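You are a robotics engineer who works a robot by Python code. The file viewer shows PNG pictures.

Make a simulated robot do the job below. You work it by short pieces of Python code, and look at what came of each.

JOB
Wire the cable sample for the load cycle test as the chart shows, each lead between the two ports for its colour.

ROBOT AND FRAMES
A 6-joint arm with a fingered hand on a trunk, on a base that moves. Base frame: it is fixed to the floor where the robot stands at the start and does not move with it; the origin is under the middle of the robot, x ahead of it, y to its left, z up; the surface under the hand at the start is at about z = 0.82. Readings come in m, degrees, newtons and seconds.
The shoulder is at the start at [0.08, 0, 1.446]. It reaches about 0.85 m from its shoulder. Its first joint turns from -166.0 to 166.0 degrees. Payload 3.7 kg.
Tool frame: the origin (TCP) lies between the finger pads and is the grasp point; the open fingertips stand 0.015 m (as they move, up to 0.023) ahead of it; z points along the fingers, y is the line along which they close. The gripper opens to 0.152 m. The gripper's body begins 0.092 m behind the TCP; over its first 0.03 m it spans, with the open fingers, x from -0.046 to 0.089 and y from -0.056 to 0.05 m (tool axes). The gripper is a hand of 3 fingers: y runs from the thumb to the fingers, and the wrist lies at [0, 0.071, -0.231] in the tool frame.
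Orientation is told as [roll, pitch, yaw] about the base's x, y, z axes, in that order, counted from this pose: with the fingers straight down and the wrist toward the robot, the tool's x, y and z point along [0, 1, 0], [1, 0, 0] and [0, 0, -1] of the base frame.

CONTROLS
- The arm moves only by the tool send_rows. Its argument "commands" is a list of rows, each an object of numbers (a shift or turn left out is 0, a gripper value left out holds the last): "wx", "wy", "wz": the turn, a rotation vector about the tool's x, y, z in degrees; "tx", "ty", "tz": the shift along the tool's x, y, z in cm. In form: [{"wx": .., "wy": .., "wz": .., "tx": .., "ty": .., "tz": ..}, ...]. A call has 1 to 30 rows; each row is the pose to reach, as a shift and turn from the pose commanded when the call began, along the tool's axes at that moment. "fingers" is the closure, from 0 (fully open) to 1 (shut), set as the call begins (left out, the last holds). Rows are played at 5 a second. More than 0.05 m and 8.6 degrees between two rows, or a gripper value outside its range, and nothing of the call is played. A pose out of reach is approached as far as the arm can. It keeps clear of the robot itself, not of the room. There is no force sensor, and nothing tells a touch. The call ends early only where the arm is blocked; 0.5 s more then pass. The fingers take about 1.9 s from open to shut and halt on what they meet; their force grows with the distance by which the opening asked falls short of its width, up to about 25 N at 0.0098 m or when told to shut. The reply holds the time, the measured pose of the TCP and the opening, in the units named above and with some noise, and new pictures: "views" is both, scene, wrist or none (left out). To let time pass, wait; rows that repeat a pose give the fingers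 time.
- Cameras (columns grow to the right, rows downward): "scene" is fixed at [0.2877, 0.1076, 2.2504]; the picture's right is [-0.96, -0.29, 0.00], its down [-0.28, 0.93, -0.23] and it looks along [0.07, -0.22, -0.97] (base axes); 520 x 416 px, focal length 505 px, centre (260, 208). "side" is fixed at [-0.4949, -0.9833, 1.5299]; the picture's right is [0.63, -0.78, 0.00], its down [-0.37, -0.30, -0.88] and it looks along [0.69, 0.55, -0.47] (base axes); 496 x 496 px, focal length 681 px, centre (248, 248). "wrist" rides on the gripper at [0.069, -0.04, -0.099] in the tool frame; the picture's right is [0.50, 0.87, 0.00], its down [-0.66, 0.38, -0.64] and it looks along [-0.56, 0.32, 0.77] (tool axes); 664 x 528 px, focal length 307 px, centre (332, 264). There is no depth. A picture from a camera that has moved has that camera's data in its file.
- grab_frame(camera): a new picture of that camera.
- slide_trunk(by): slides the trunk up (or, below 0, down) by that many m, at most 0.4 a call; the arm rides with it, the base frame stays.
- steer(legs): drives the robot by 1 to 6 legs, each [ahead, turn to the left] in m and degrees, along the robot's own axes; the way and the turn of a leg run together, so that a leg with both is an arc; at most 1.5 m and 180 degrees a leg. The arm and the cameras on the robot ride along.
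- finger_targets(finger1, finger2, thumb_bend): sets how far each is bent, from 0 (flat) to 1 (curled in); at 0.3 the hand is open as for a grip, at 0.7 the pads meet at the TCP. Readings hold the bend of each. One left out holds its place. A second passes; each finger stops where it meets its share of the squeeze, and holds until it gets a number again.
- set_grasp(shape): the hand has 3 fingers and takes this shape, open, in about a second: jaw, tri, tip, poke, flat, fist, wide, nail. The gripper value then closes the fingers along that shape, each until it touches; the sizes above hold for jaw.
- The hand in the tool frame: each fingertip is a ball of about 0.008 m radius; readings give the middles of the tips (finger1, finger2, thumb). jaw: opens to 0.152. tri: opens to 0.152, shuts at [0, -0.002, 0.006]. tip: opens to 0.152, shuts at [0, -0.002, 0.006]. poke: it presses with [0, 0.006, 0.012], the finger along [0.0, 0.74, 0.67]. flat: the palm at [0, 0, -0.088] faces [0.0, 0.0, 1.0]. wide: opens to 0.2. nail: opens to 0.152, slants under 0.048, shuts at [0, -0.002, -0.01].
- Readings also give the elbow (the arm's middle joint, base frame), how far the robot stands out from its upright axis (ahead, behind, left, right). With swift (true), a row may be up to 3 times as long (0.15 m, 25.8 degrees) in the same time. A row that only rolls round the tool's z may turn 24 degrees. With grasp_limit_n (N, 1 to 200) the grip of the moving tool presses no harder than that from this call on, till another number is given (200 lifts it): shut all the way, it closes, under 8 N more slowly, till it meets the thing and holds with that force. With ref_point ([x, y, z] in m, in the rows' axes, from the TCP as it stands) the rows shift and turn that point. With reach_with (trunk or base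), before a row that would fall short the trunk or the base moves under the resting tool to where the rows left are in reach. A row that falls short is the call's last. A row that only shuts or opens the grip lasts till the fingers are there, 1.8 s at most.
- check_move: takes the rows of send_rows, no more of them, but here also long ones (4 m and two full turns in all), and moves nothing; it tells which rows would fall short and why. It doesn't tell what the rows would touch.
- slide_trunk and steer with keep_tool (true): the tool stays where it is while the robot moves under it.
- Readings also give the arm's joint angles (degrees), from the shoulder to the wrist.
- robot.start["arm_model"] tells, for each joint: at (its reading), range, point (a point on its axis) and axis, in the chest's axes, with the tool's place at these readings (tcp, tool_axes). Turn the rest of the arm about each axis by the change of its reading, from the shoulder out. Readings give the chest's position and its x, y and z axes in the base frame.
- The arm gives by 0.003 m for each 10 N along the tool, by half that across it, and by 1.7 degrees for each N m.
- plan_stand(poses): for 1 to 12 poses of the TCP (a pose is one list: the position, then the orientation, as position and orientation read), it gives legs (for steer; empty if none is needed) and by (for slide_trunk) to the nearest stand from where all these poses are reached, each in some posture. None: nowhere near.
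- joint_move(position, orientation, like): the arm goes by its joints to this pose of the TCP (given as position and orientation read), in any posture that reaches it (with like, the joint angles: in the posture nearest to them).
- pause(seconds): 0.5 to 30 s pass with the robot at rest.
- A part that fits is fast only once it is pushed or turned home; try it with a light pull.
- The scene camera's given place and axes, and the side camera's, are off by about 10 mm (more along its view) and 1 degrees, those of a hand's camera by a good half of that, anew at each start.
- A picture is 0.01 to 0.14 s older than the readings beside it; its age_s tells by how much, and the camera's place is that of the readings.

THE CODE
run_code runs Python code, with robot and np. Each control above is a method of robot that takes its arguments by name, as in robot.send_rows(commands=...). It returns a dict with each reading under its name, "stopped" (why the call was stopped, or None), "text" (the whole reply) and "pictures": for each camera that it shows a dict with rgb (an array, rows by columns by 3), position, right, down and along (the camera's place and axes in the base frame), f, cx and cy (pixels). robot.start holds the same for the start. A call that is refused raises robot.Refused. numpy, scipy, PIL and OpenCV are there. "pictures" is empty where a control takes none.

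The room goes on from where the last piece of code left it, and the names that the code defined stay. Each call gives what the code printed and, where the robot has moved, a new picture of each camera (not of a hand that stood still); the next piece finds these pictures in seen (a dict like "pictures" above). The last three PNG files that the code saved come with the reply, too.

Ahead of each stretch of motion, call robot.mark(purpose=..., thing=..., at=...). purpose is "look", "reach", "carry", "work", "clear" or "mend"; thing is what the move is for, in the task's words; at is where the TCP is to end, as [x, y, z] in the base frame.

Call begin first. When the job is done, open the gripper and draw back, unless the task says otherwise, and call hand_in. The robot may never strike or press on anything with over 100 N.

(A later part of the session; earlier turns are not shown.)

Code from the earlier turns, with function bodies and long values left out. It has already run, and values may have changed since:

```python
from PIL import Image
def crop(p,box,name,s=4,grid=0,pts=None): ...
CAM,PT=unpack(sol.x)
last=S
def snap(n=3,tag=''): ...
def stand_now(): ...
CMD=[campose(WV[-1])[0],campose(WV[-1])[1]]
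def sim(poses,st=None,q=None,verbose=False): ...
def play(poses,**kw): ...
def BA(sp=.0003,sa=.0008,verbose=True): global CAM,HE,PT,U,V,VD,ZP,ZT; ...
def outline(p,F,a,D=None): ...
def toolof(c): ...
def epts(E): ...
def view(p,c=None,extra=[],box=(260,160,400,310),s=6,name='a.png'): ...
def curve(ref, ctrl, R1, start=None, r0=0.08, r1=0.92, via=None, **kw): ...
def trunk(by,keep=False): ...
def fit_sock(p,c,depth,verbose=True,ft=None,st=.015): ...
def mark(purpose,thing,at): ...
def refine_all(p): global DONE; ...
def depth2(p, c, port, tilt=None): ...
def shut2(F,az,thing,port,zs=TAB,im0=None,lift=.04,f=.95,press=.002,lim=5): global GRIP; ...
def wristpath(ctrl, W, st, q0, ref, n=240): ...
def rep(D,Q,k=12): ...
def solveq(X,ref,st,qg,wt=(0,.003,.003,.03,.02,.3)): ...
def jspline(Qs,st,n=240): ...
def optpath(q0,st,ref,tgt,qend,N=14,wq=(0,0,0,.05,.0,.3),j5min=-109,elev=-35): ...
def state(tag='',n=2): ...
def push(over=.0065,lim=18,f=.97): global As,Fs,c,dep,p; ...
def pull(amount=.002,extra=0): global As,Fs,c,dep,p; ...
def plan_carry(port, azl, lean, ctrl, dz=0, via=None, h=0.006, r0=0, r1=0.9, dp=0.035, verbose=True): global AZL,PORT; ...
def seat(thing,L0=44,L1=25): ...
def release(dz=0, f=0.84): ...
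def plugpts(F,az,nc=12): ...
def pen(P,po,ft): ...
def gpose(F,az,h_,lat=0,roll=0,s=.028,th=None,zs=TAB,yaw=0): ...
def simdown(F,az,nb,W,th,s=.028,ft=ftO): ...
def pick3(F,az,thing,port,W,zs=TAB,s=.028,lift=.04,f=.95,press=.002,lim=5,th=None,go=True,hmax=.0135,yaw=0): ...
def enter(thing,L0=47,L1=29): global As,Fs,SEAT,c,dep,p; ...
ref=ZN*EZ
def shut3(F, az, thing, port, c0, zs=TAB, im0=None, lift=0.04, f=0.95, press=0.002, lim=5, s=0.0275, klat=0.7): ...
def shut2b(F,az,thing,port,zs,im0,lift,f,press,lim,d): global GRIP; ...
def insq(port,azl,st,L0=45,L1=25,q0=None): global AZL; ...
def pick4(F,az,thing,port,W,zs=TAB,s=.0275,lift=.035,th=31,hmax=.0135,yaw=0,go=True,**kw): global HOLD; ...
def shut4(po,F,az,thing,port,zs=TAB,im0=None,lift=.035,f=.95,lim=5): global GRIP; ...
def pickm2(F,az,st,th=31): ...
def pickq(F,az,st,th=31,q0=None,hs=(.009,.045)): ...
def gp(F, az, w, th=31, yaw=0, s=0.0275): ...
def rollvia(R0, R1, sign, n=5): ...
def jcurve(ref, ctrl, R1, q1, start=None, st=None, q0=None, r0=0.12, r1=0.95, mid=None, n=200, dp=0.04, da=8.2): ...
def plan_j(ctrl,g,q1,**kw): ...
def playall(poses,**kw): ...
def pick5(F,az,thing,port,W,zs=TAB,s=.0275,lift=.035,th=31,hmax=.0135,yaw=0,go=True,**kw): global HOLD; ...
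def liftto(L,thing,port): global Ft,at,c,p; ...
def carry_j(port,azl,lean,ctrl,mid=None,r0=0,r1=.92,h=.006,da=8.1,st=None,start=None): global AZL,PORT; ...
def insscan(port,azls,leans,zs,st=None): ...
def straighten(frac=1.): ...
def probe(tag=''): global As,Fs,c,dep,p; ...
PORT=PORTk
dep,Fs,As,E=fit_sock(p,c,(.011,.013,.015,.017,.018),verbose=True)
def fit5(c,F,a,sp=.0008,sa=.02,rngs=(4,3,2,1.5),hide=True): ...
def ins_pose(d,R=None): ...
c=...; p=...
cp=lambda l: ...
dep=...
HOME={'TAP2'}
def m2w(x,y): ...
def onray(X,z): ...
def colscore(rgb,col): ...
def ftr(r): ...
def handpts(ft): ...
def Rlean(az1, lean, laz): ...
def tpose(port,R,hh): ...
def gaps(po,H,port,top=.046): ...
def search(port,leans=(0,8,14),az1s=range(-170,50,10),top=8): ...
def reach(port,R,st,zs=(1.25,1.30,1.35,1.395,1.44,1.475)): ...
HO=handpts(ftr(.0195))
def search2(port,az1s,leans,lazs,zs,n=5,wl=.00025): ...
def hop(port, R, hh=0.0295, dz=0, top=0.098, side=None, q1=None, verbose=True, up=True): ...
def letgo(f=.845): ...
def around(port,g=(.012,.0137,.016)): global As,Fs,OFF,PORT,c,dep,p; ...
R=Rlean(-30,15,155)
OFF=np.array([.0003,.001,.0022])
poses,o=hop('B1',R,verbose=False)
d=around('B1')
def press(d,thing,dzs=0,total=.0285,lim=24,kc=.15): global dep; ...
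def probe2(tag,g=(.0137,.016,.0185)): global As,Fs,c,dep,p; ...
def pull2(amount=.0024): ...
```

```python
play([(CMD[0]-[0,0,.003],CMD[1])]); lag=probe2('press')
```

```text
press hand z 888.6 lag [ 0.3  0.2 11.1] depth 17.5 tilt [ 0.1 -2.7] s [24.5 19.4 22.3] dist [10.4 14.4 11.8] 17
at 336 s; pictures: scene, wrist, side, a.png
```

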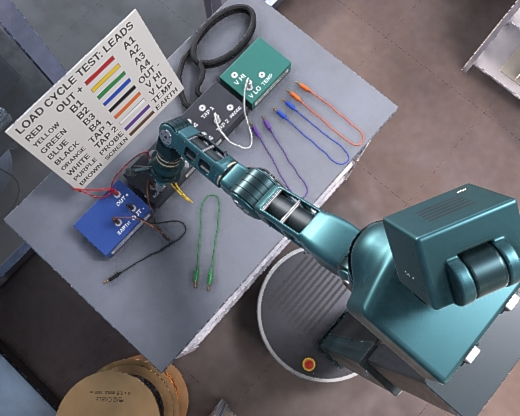

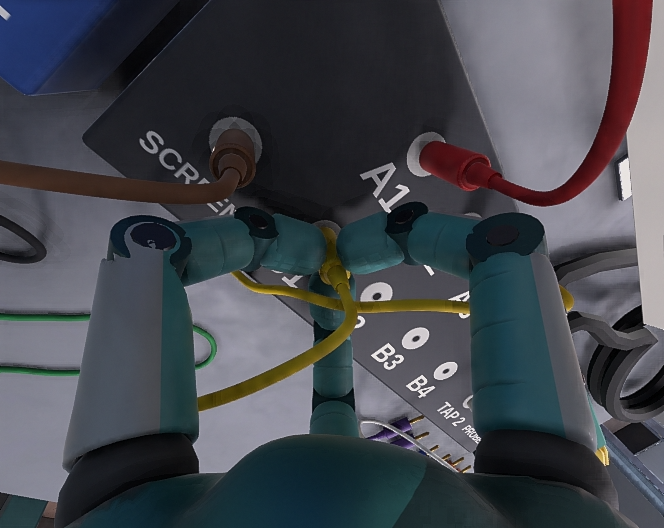

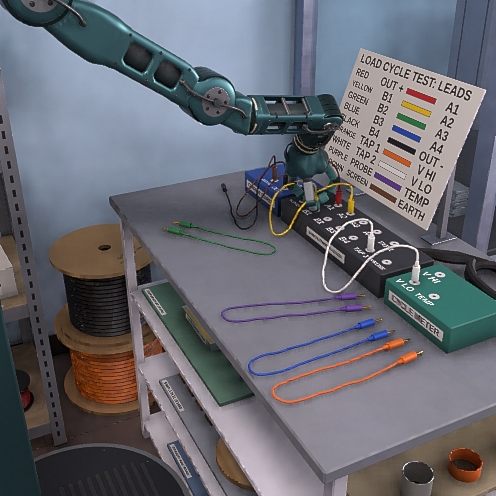

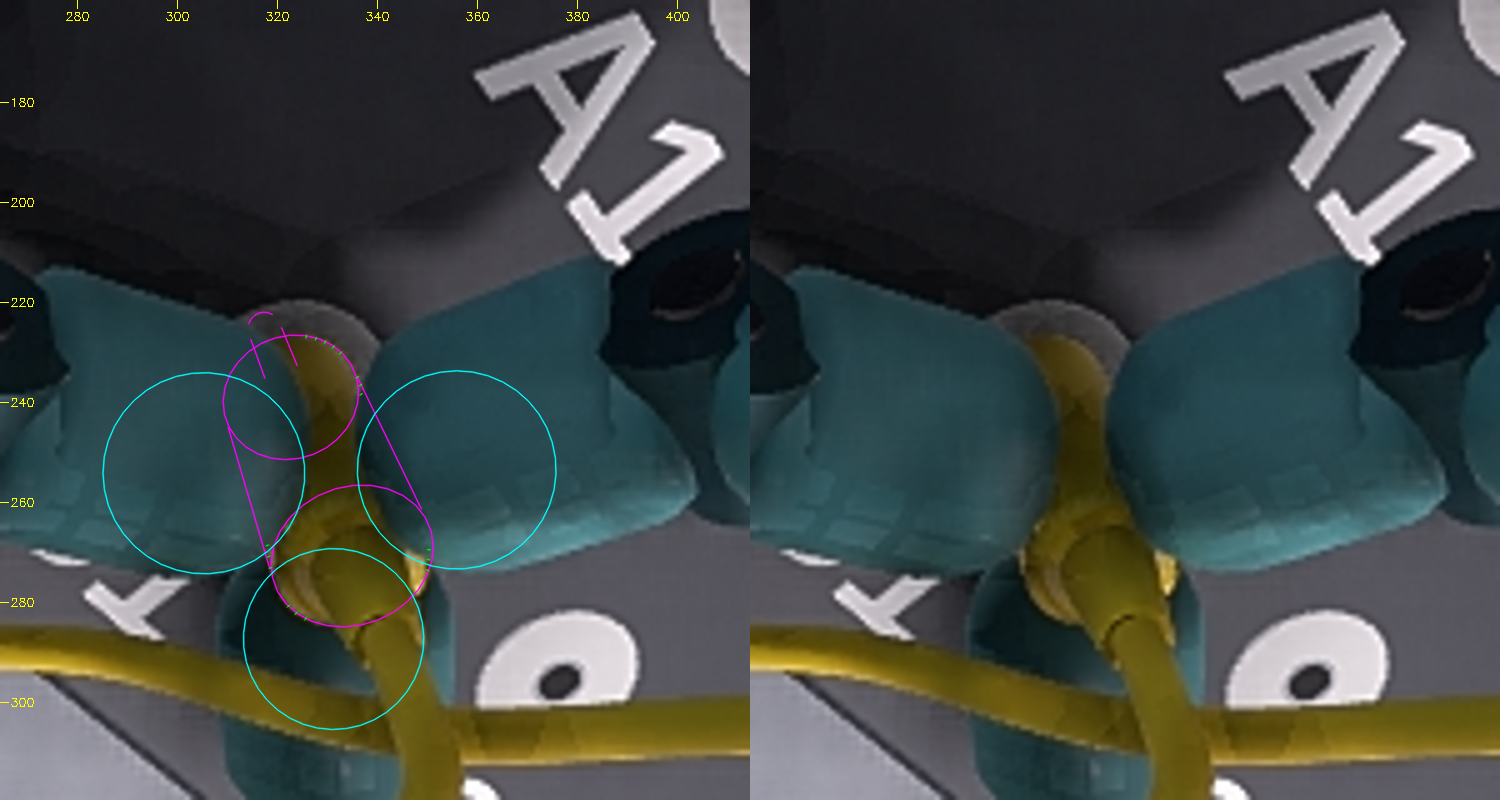

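```python
def nudge(dz=.002,k=.028):
    play([(CMD[0]+np.r_[np.clip(As[:2]*k,-.002,.002),-dz],CMD[1])]); return probe2('press')
lag=nudge()
if dep>.018: lag=pull2()
```

```text
press hand z 888.1 lag [ 0.4  1.5 12.6] depth 17.7 tilt [ 0.4 -1.7] s [25.3 21.2 21.9] dist [10.8 13.7 12.2] 18
at 336 s; pictures: scene, wrist, side, a.png
```

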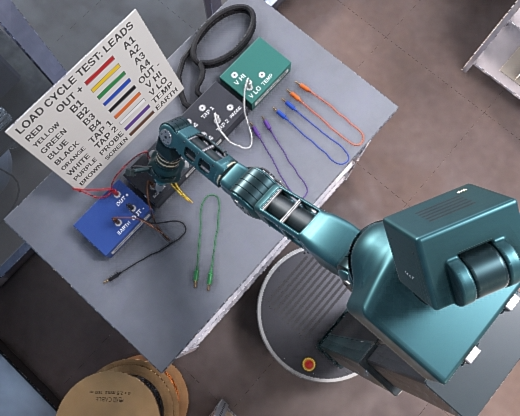

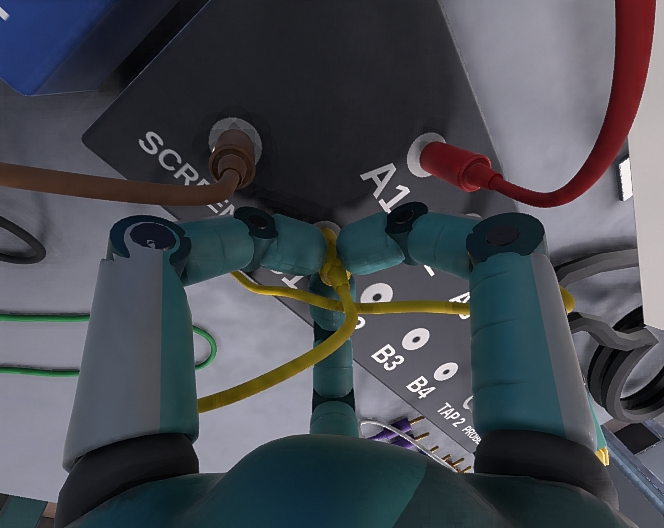

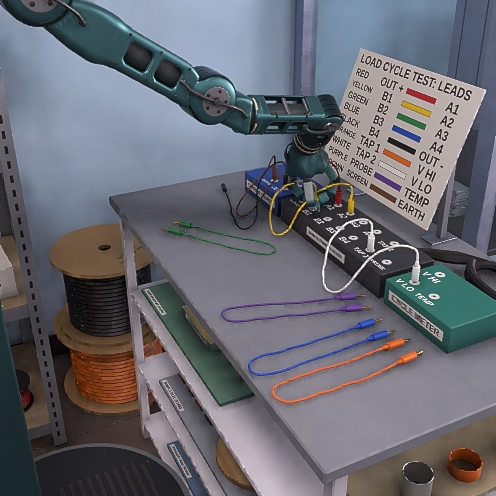

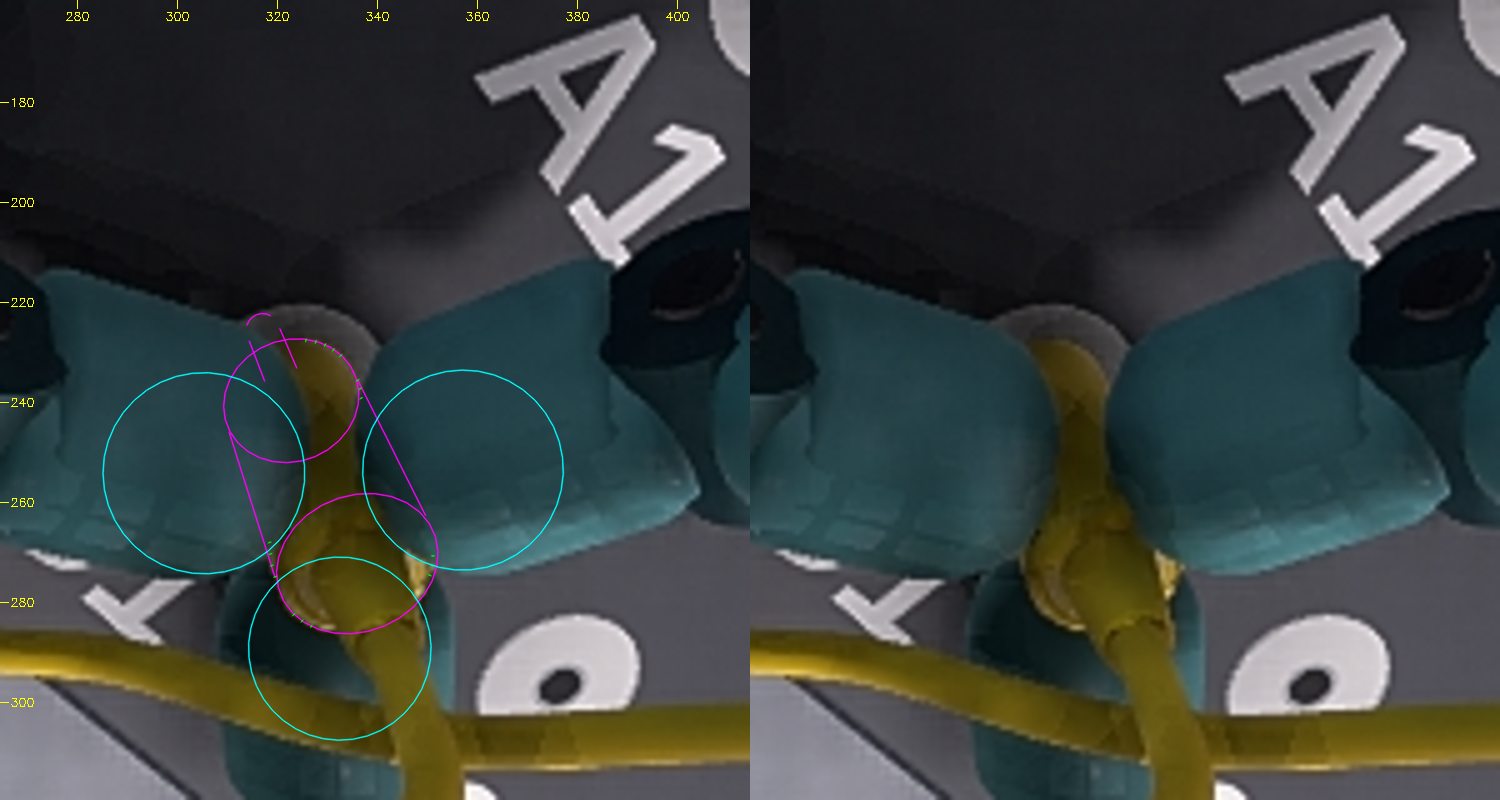

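```python
lag=pull2()
if dep>.017:
    mark('clear','yellow lead plug in B1',CMD[0]+[0,0,.075]); letgo(); lag=probe2('free'); print(depth2(p,c,'B1')[:2],[(n,depth2(p,c,n)[:2]) for n in('A1','SCREEN')])
```

```text
pull hand z 890.2 lag [-0.2  0.3 -0.6] depth 17.6 tilt [ 0.3 -1.4] s [26.5 20.5 21.9] dist [10.2 14.1 12.7] 17
free hand z 891.1 lag [ 1.3 -0.4  0.9] depth 17.8 tilt [-1.  -0.2] s [28.9 20.4 21.6] dist [18.6 19.1 20.4] 47
(np.float64(17.9), [(np.float64(17.7), 6), (np.float64(18.3), 6)]) [('A1', (np.float64(13.6), [(np.float64(13.2), 8), (np.float64(14.2), 6)])), ('SCREEN', (np.float64(14.4), [None, (np.float64(14.5), 4)]))]
at 340 s; pictures: scene, wrist, side, a.png
```

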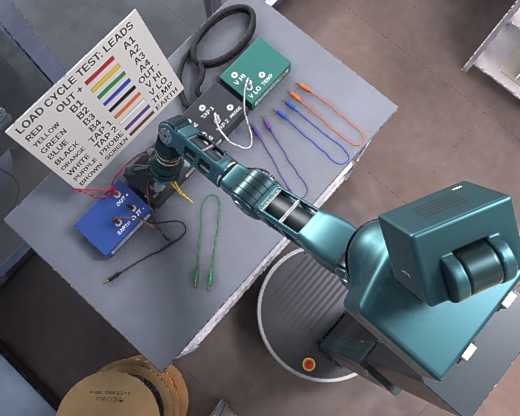

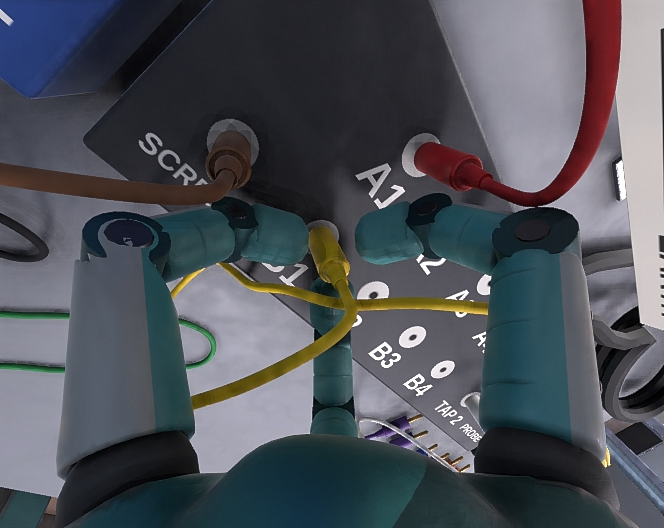

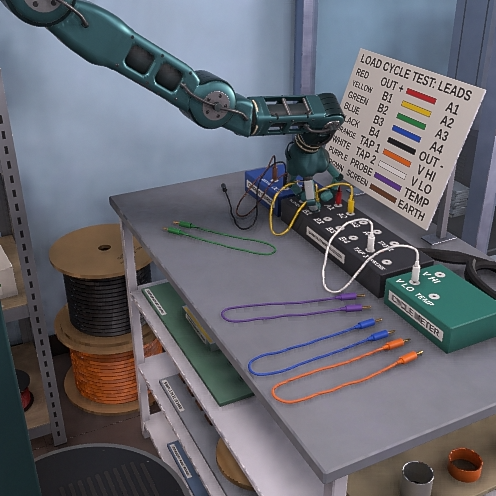

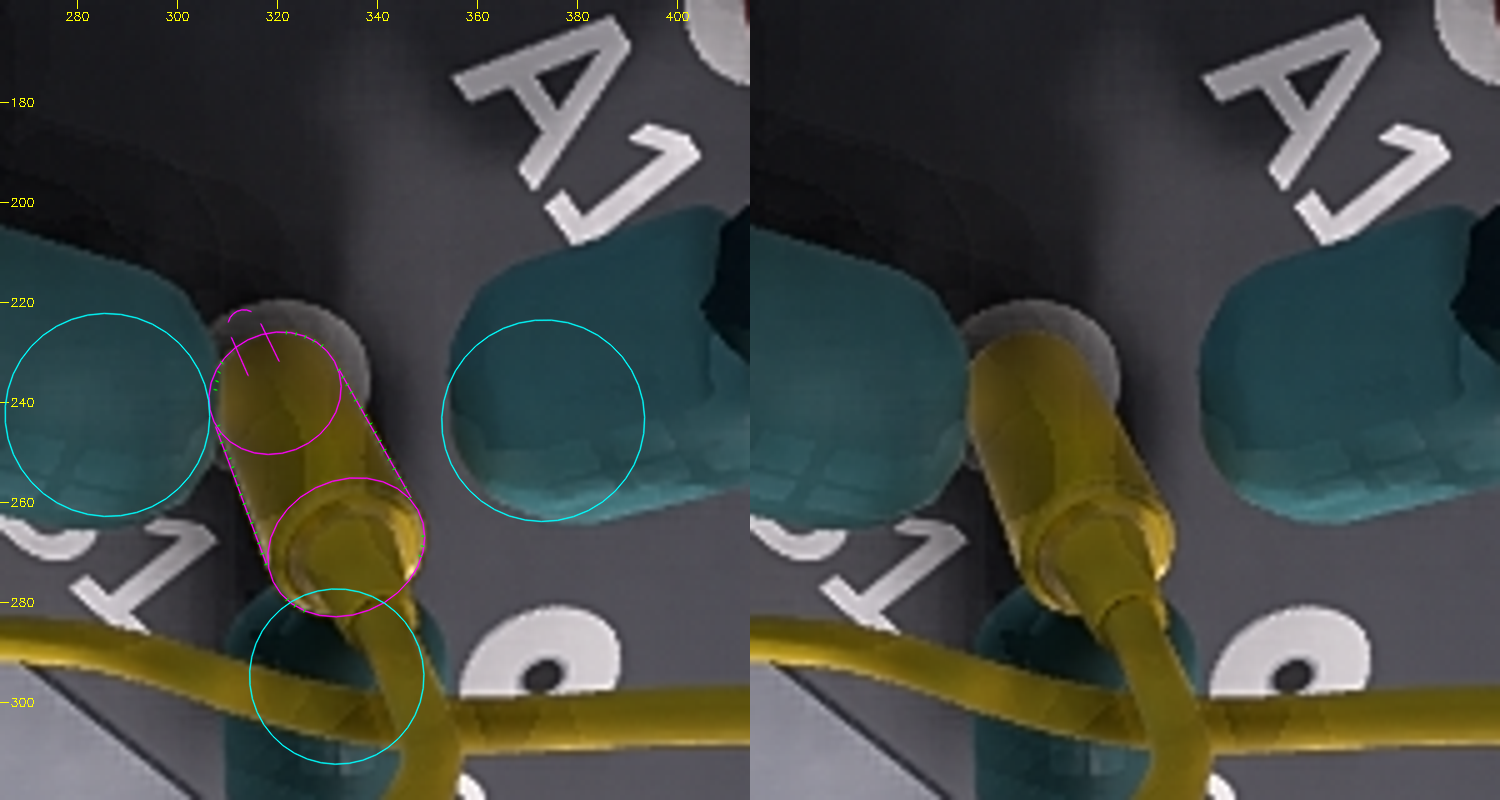

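```python
HOME.add('B1'); OFF=np.array([.0003,.0008,.002])
R=Rlean(-85,9,150); dz=-.062
poses,o=hop('A2',R,hh=.030,dz=dz); print(o[::2].round(0))
st=stand_now(); print(reach('A2',R,st,(st[3]+dz,)))
```

```text
rows 11 ik 0.0 margin 15.2 end [  5.  50.  43.  38. -68. 107.] 
 plugs [8, 16, 33, 43, 49, 51, 46, 45, 44, 44, 43] 
 cords [5, 4, 6, 18, 26, 24, 24, 24, 23, 18, 13] chart 44
[[   0.   45.   43.   36.  -91.   61.    0.   24.]
 [   0.   44.   55.   37. -100.   69.    0.   15.]
 [   2.   45.   56.   39.  -94.   81.    0.   21.]
 [   3.   45.   55.   39.  -86.   92.    0.   29.]
 [   4.   46.   53.   38.  -78.  103.    0.   37.]
 [   5.   50.   43.   38.  -68.  107.    0.   41.]]
[19]
at 340 s; pictures: none, as the robot has not moved
```

```python
mark('reach','yellow lead plug in A2, to press it home',poses[-1][0]+[0,0,dz]); r=play(poses); trunk(dz); d=around('A2')
```

```text
around err [0.9 0.3 2.8] [-0.12 -0.05 -0.03] h [87.6 82.7 87.1] r [19.  19.7 20.5] z [-9.9 -9.8 -9.8] 7
depth 13.5 tilt [-1.3 -0.6] n 48 shift [-0.   0.9] s 24.9 [('OUT-', 35), ('B1', 36), ('B3', 60), ('B4', 16), ('TAP2', 20), ('A2', 30), ('TAP1', 48)]
at 344 s; pictures: scene, wrist, side, a.png
```

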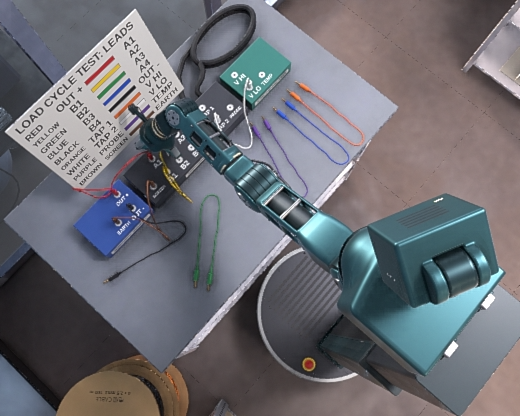

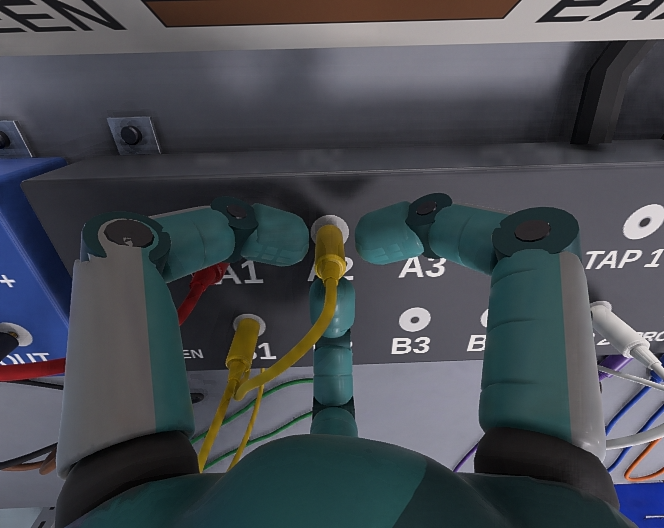

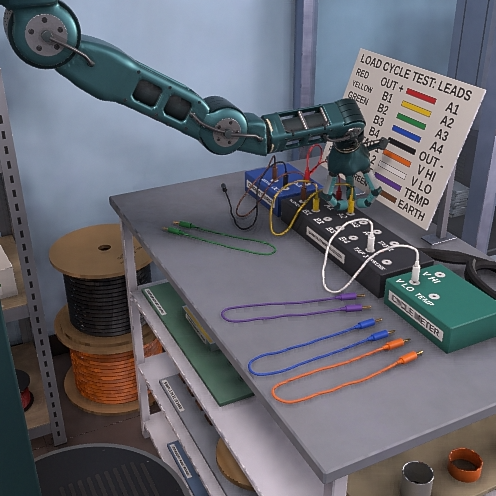

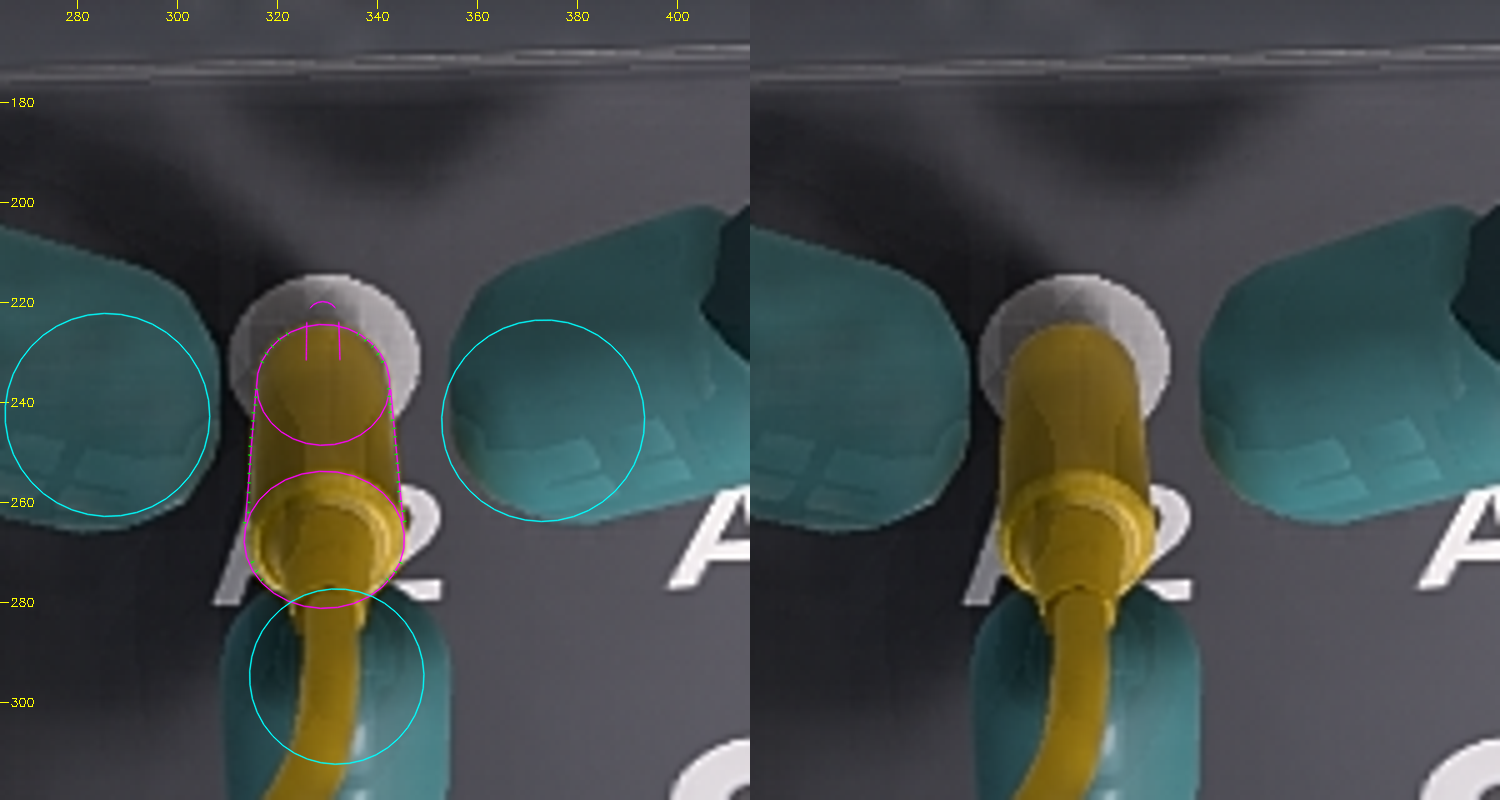

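```python
def home(d,thing,total=.031,**kw):
    z0=toolof(c)[0][2]; lag=press(d,thing,total=total,**kw); print('hand sank %.1f'%((z0-toolof(c)[0][2])*1000))
    if dep<.0174 and lag[2]<13: lag=nudge(.003)
    if dep>=.0172:
        pull2(.0034); return dep>.017
    return False
ok=home(d,'yellow lead plug in A2'); print(ok)
```

```text
press hand z 889.9 lag [-0.  -0.2 11. ] depth 17.8 tilt [-0.4  0.5] s [25.1 21.5 25.7] dist [11.2 13.8 12.2] 15
hand sank 6.5
pull hand z 891.4 lag [-0.6  0.3 -2.3] depth 17.1 tilt [-0.2  0.3] s [25.8 21.7 25.3] dist [11.  13.5 11.2] 16
True
at 348 s; pictures: scene, wrist, side, a.png
```

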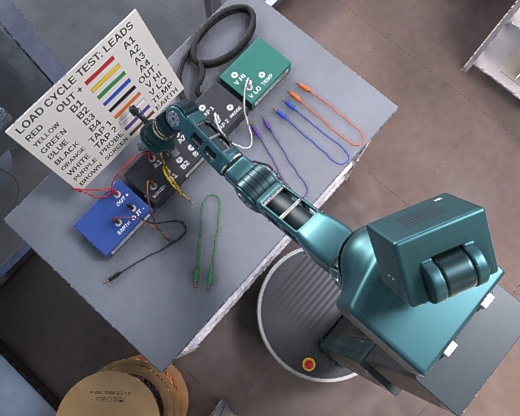

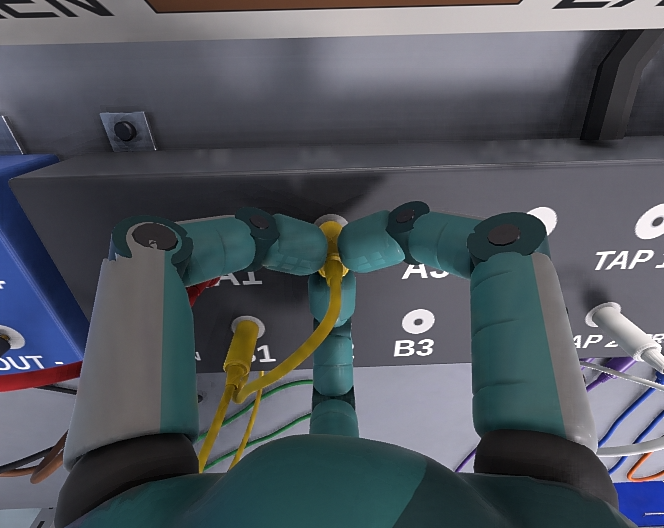

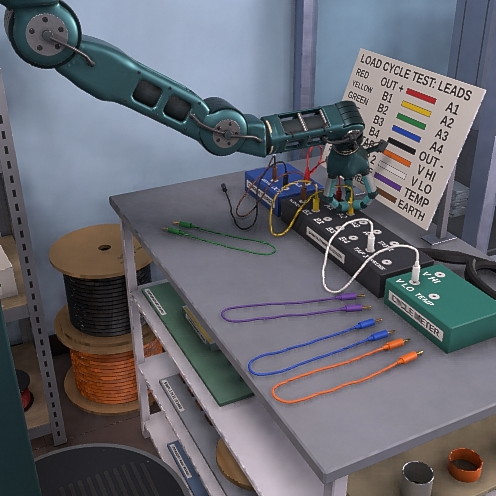

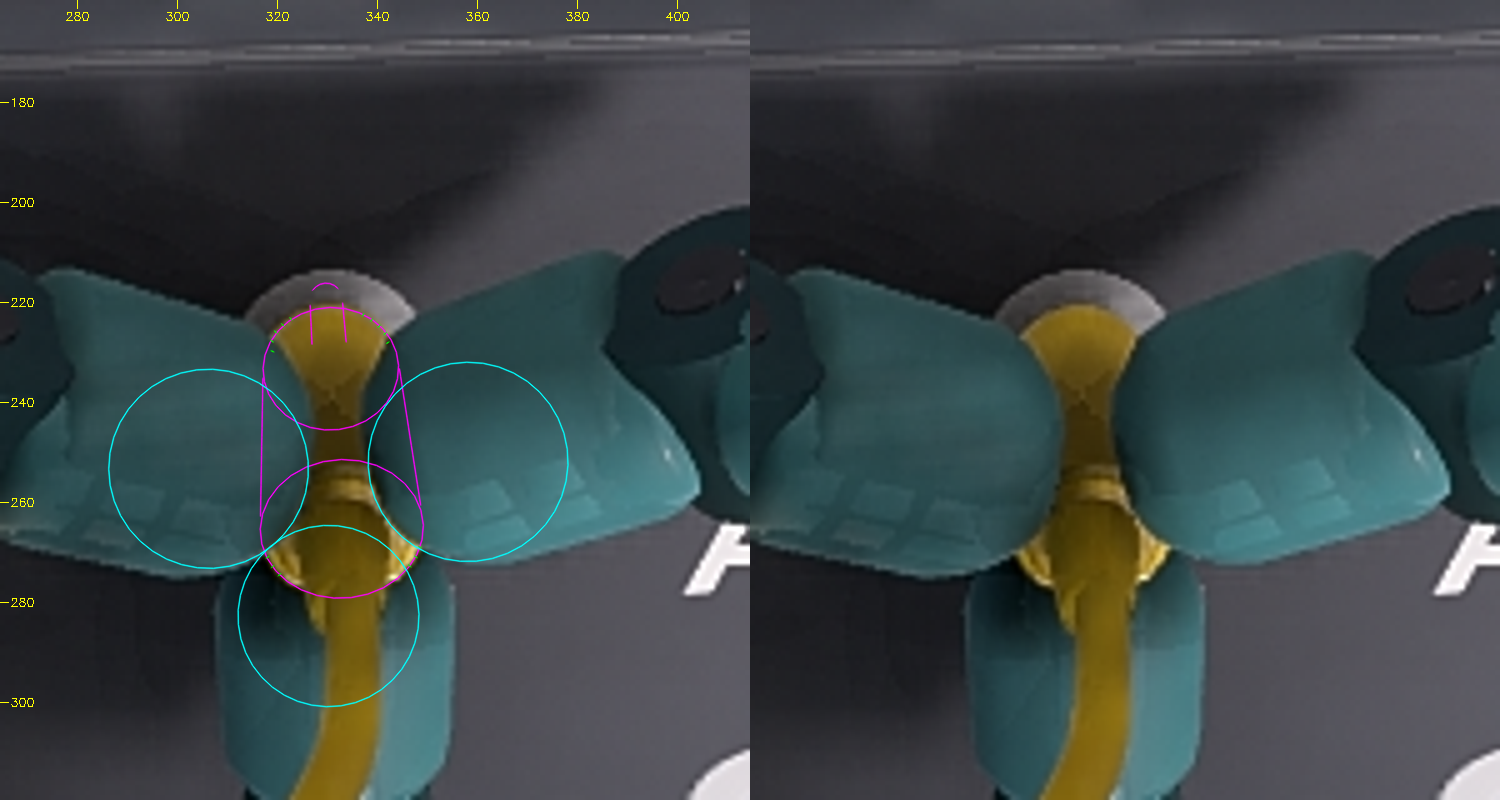

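```python
mark('clear','yellow lead plug in A2',CMD[0]+[0,0,.075]); letgo(); lag=probe2('free'); print([(n,depth2(p,c,n)[:2]) for n in('A2','B1','TAP2')])
st=stand_now(); print(st)
for cand in [(-45,13,140),(-45,15,140),(-48,16,150),(-45,18,135)]:
    R=Rlean(*cand); G=[gaps(tpose('A1',R,h_),HO,'A1') for h_ in (.029,.04,.05,.06,.075)]; print(cand,[(round(x[0]*1000),x[1],round(x[2]*1000),x[3]) for x in G],reach('A1',R,st,(1.22,1.24,1.26,1.28)))
```

```text
free hand z 890.4 lag [-0.7  0.1 -1. ] depth 17.9 tilt [-0.4  0.4] s [25.6 20.5 24.5] dist [18.3 22.  18.6] 48
[('A2', (np.float64(17.9), [(np.float64(17.7), 4), (np.float64(18.3), 6)])), ('B1', (np.float64(17.9), [(np.float64(18.0), 9), (np.float64(18.9), 6)])), ('TAP2', (np.float64(9.4), [(np.float64(11.2), 2), (np.float64(9.5), 3)]))]
(0.0618, -0.0156, -23.9, 1.3318)
(-45, 13, 140) [(21, 'B1', 8, 'A2'), (22, 'B1', 7, 'A2'), (24, 'B1', 2, 'A2'), (26, 'B1', -4, 'A2'), (33, 'A2', -5, 'A2')] [10, 12, 14, 8]
(-45, 15, 140) [(20, 'B1', 8, 'A2'), (22, 'B1', 8, 'A2'), (24, 'B1', 3, 'A2'), (26, 'B1', -4, 'A2'), (32, 'A2', -5, 'A2')] [9, 12, 14, 16]
(-48, 16, 150) [(18, 'B1', 8, 'A2'), (19, 'B1', 8, 'A2'), (22, 'B1', 3, 'A2'), (23, 'B1', -2, 'A2'), (29, 'B1', -6, 'A2')] [11, 13, 15, 17]
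(-45, 18, 135) [(19, 'B1', 8, 'A2'), (22, 'B1', 8, 'A2'), (24, 'B1', 3, 'A2'), (26, 'B1', -3, 'A2'), (32, 'A2', -6, 'A2')] [9, 11, 13, 16]
at 349 s; pictures: scene, wrist, side, a.png
```

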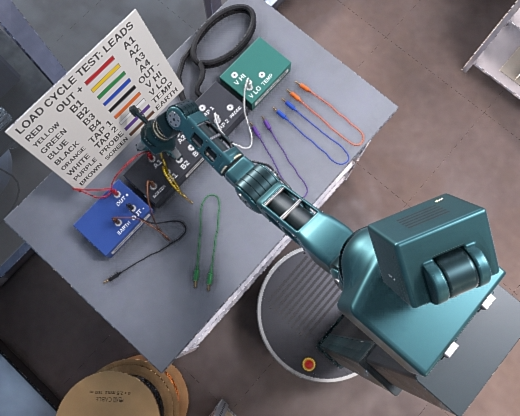

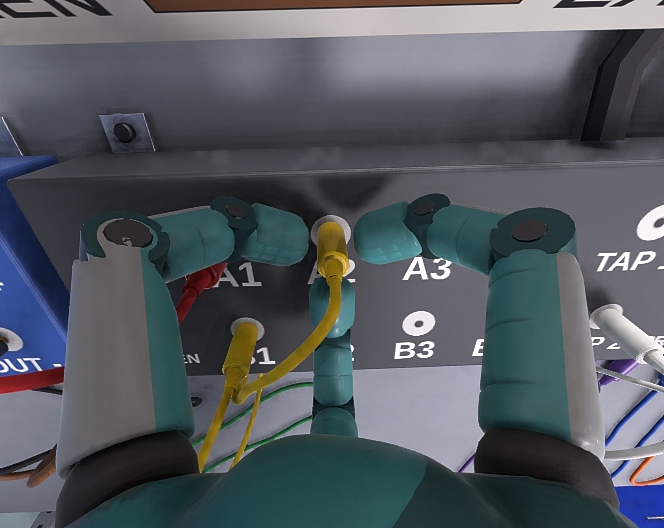

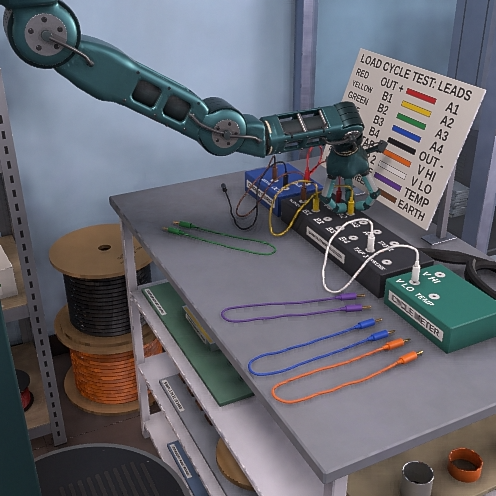

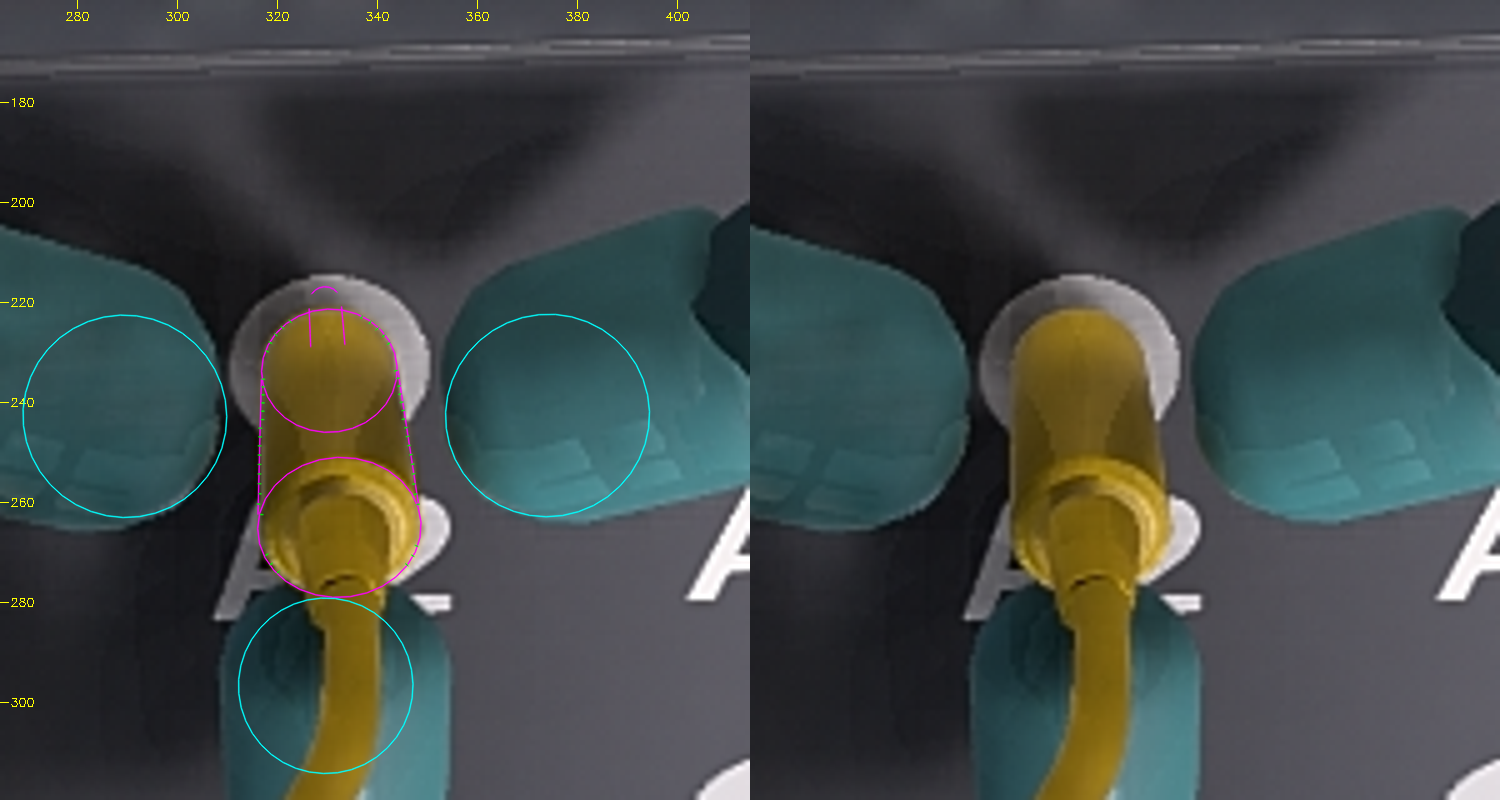

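```python
HOME.add('A2'); OFF=np.array([.0005,.0005,.0022])
R=Rlean(-46,15,140); dz=-.066
poses,o=hop('A1',R,hh=.030,dz=dz); print(o[::2].round(0))
if o[:,6].max()<.1 and o[:,7].min()>2:
    mark('reach','red lead plug in A1, to press it home',poses[-1][0]+[0,0,dz]); r=play(poses); trunk(dz); d=around('A1')
```

```text
rows 9 ik 0.0 margin 23.0 end [ -1.  57.  44.  35. -92.  82.] 
 plugs [10, 19, 36, 40, 42, 42, 43, 45, 46] 
 cords [11, 7, 8, 14, 17, 16, 13, 10, 4] chart 27
[[  5.  49.  46.  37. -70. 109.   0.  44.]
 [  4.  50.  55.  36. -79. 113.   0.  36.]
 [  3.  53.  53.  37. -86. 103.   0.  29.]
 [  2.  55.  48.  37. -90.  91.   0.  25.]
 [ -1.  57.  44.  35. -92.  82.   0.  23.]]
around err [ 0.6 -0.1  2.5] [ 0.13 -0.17  0.15] h [90.6 82.8 84.2] r [19.6 20.  20.2] z [-10.1 -10.4 -10.9] 8
depth 13.3 tilt [-0.1  0.3] n 45 shift [0.  0.3] s 24.8 [('B1', 22), ('B3', 60), ('B4', 60), ('TAP2', 27), ('A1', 16), ('A2', 25), ('A3', 60), ('A4', 34)]
at 354 s; pictures: scene, wrist, side, a.png
```

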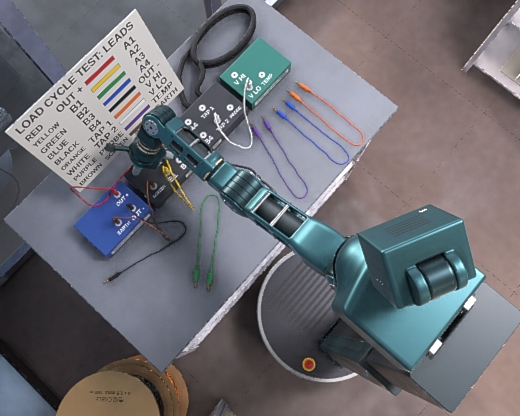

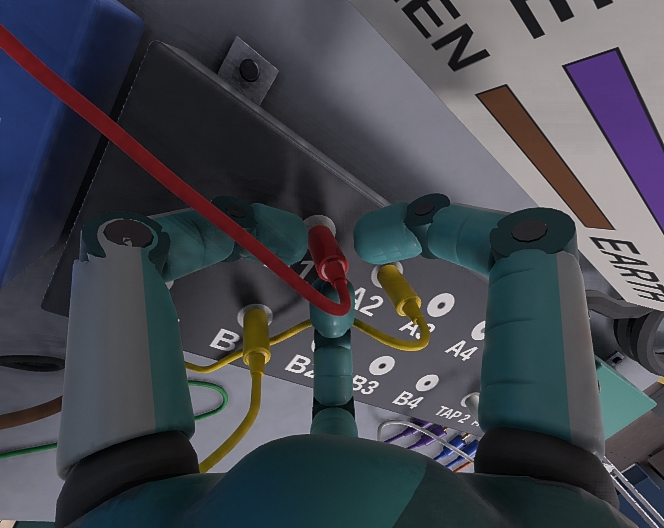

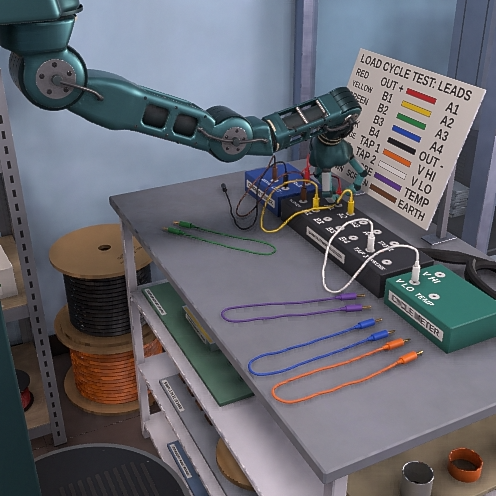

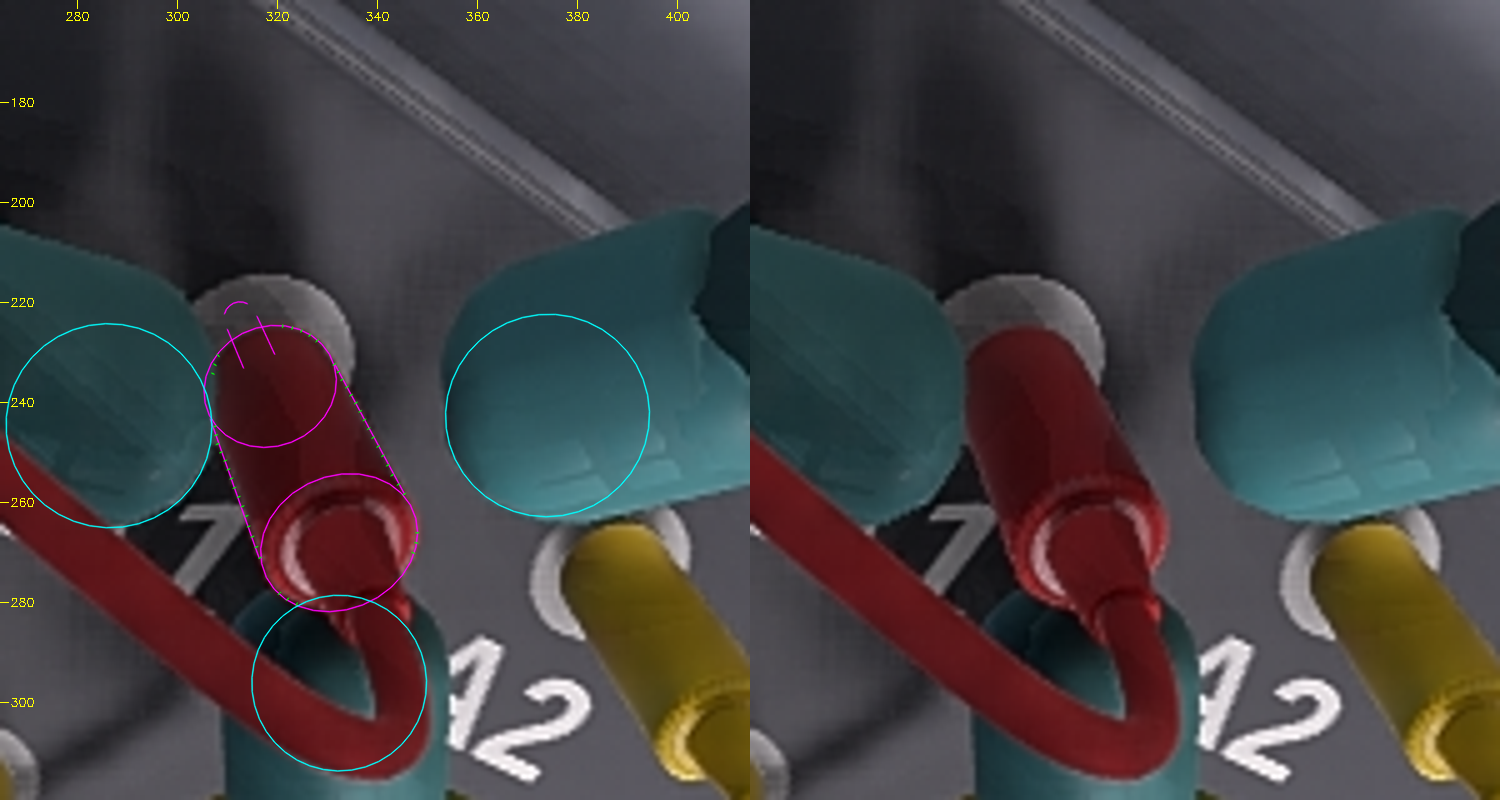

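```python
ok=home(d,'red lead plug in A1',total=.032); print(ok)
```

```text
press hand z 891.3 lag [ 0.9  0.8 13.9] depth 16.3 tilt [ 0.7 -2.5] s [25.9 21.4 22.7] dist [10.2 13.5 11.8] 16
hand sank 4.9
False
at 357 s; pictures: scene, wrist, side, a.png
```

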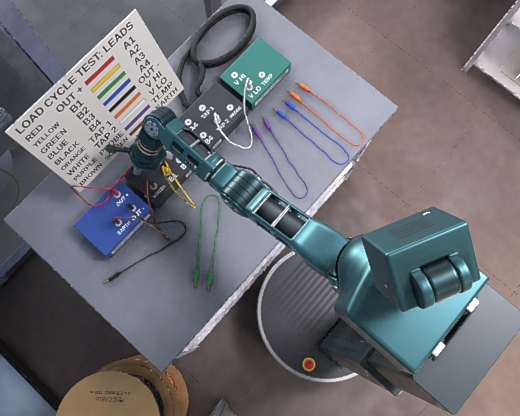

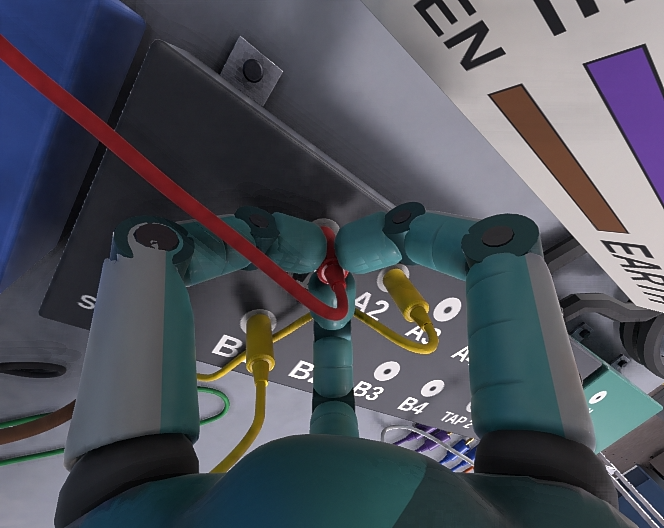

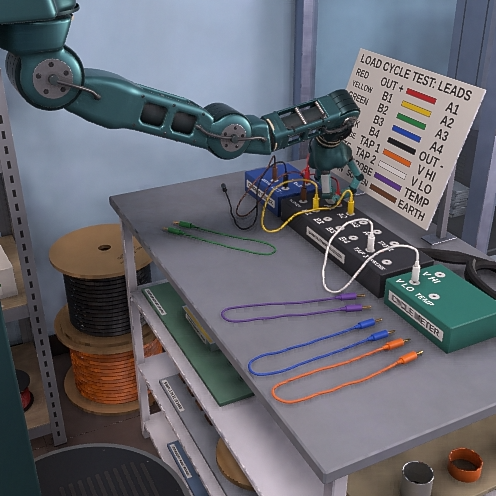

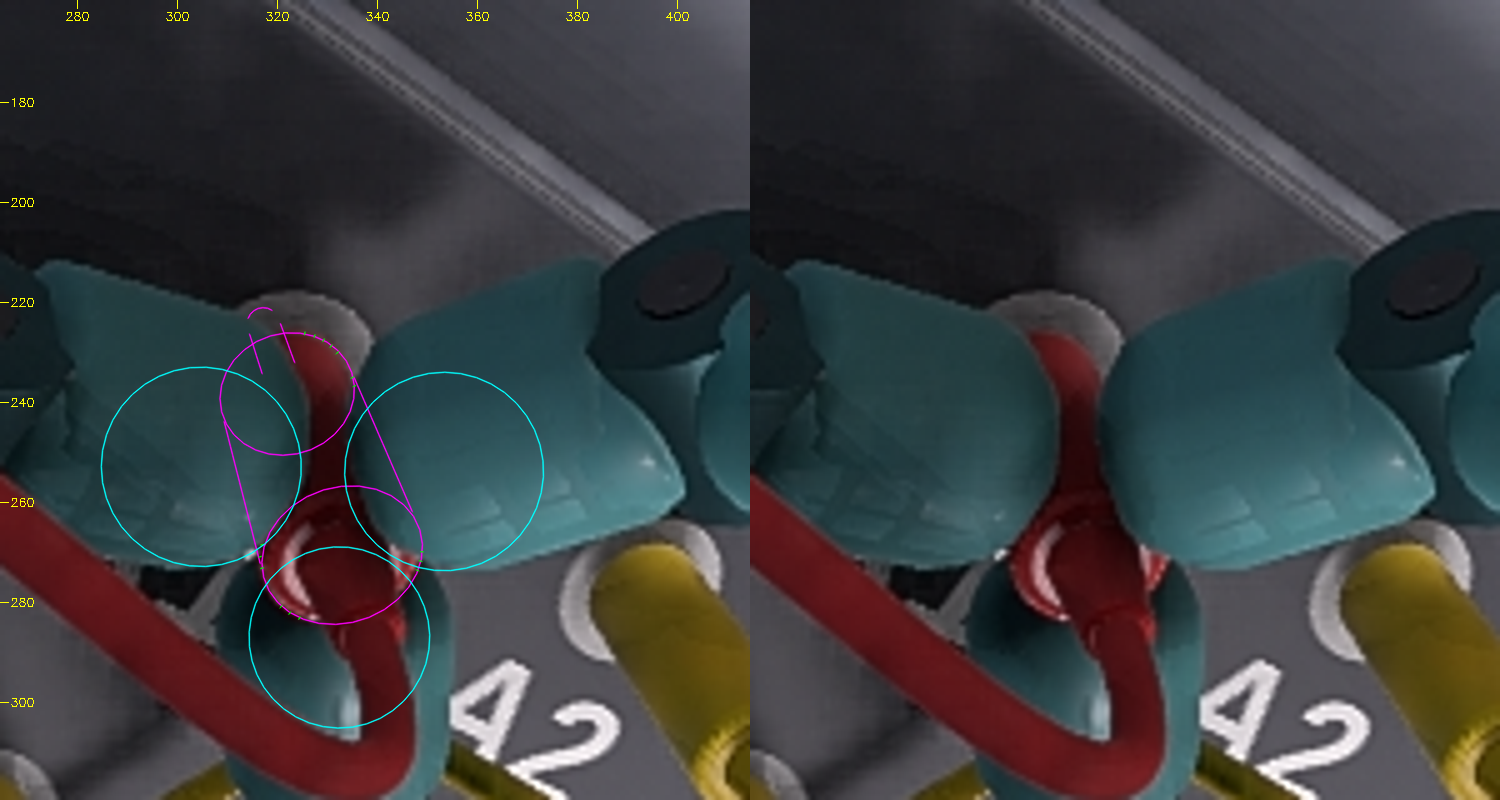

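```python
po=straighten(1.5); o=sim([po,(po[0]-[0,0,.002],po[1])]); print(o.round(0))
play([po,(po[0]-[0,0,.0015],po[1])]); lag=probe2('press')
if dep>=.0172: pull2(.0034)
```

```text
turn 3.9 shift [ 0.4 -1.3 -0.1]
[[  0.  61.  29.  38. -87.  77.   0.  27.]
 [  0.  62.  29.  39. -86.  77.   0.  27.]]
press hand z 889.8 lag [ 0.6  1.7 14. ] depth 17.4 tilt [ 0.4 -1.7] s [25.1 21.1 22. ] dist [10.7 13.6 10.7] 14
pull hand z 891.5 lag [-0.3  0.4 -1.9] depth 17.0 tilt [ 0.5 -1.5] s [25.4 21.4 22. ] dist [11.2 13.4 11.3] 14
at 359 s; pictures: scene, wrist, side, a.png
```

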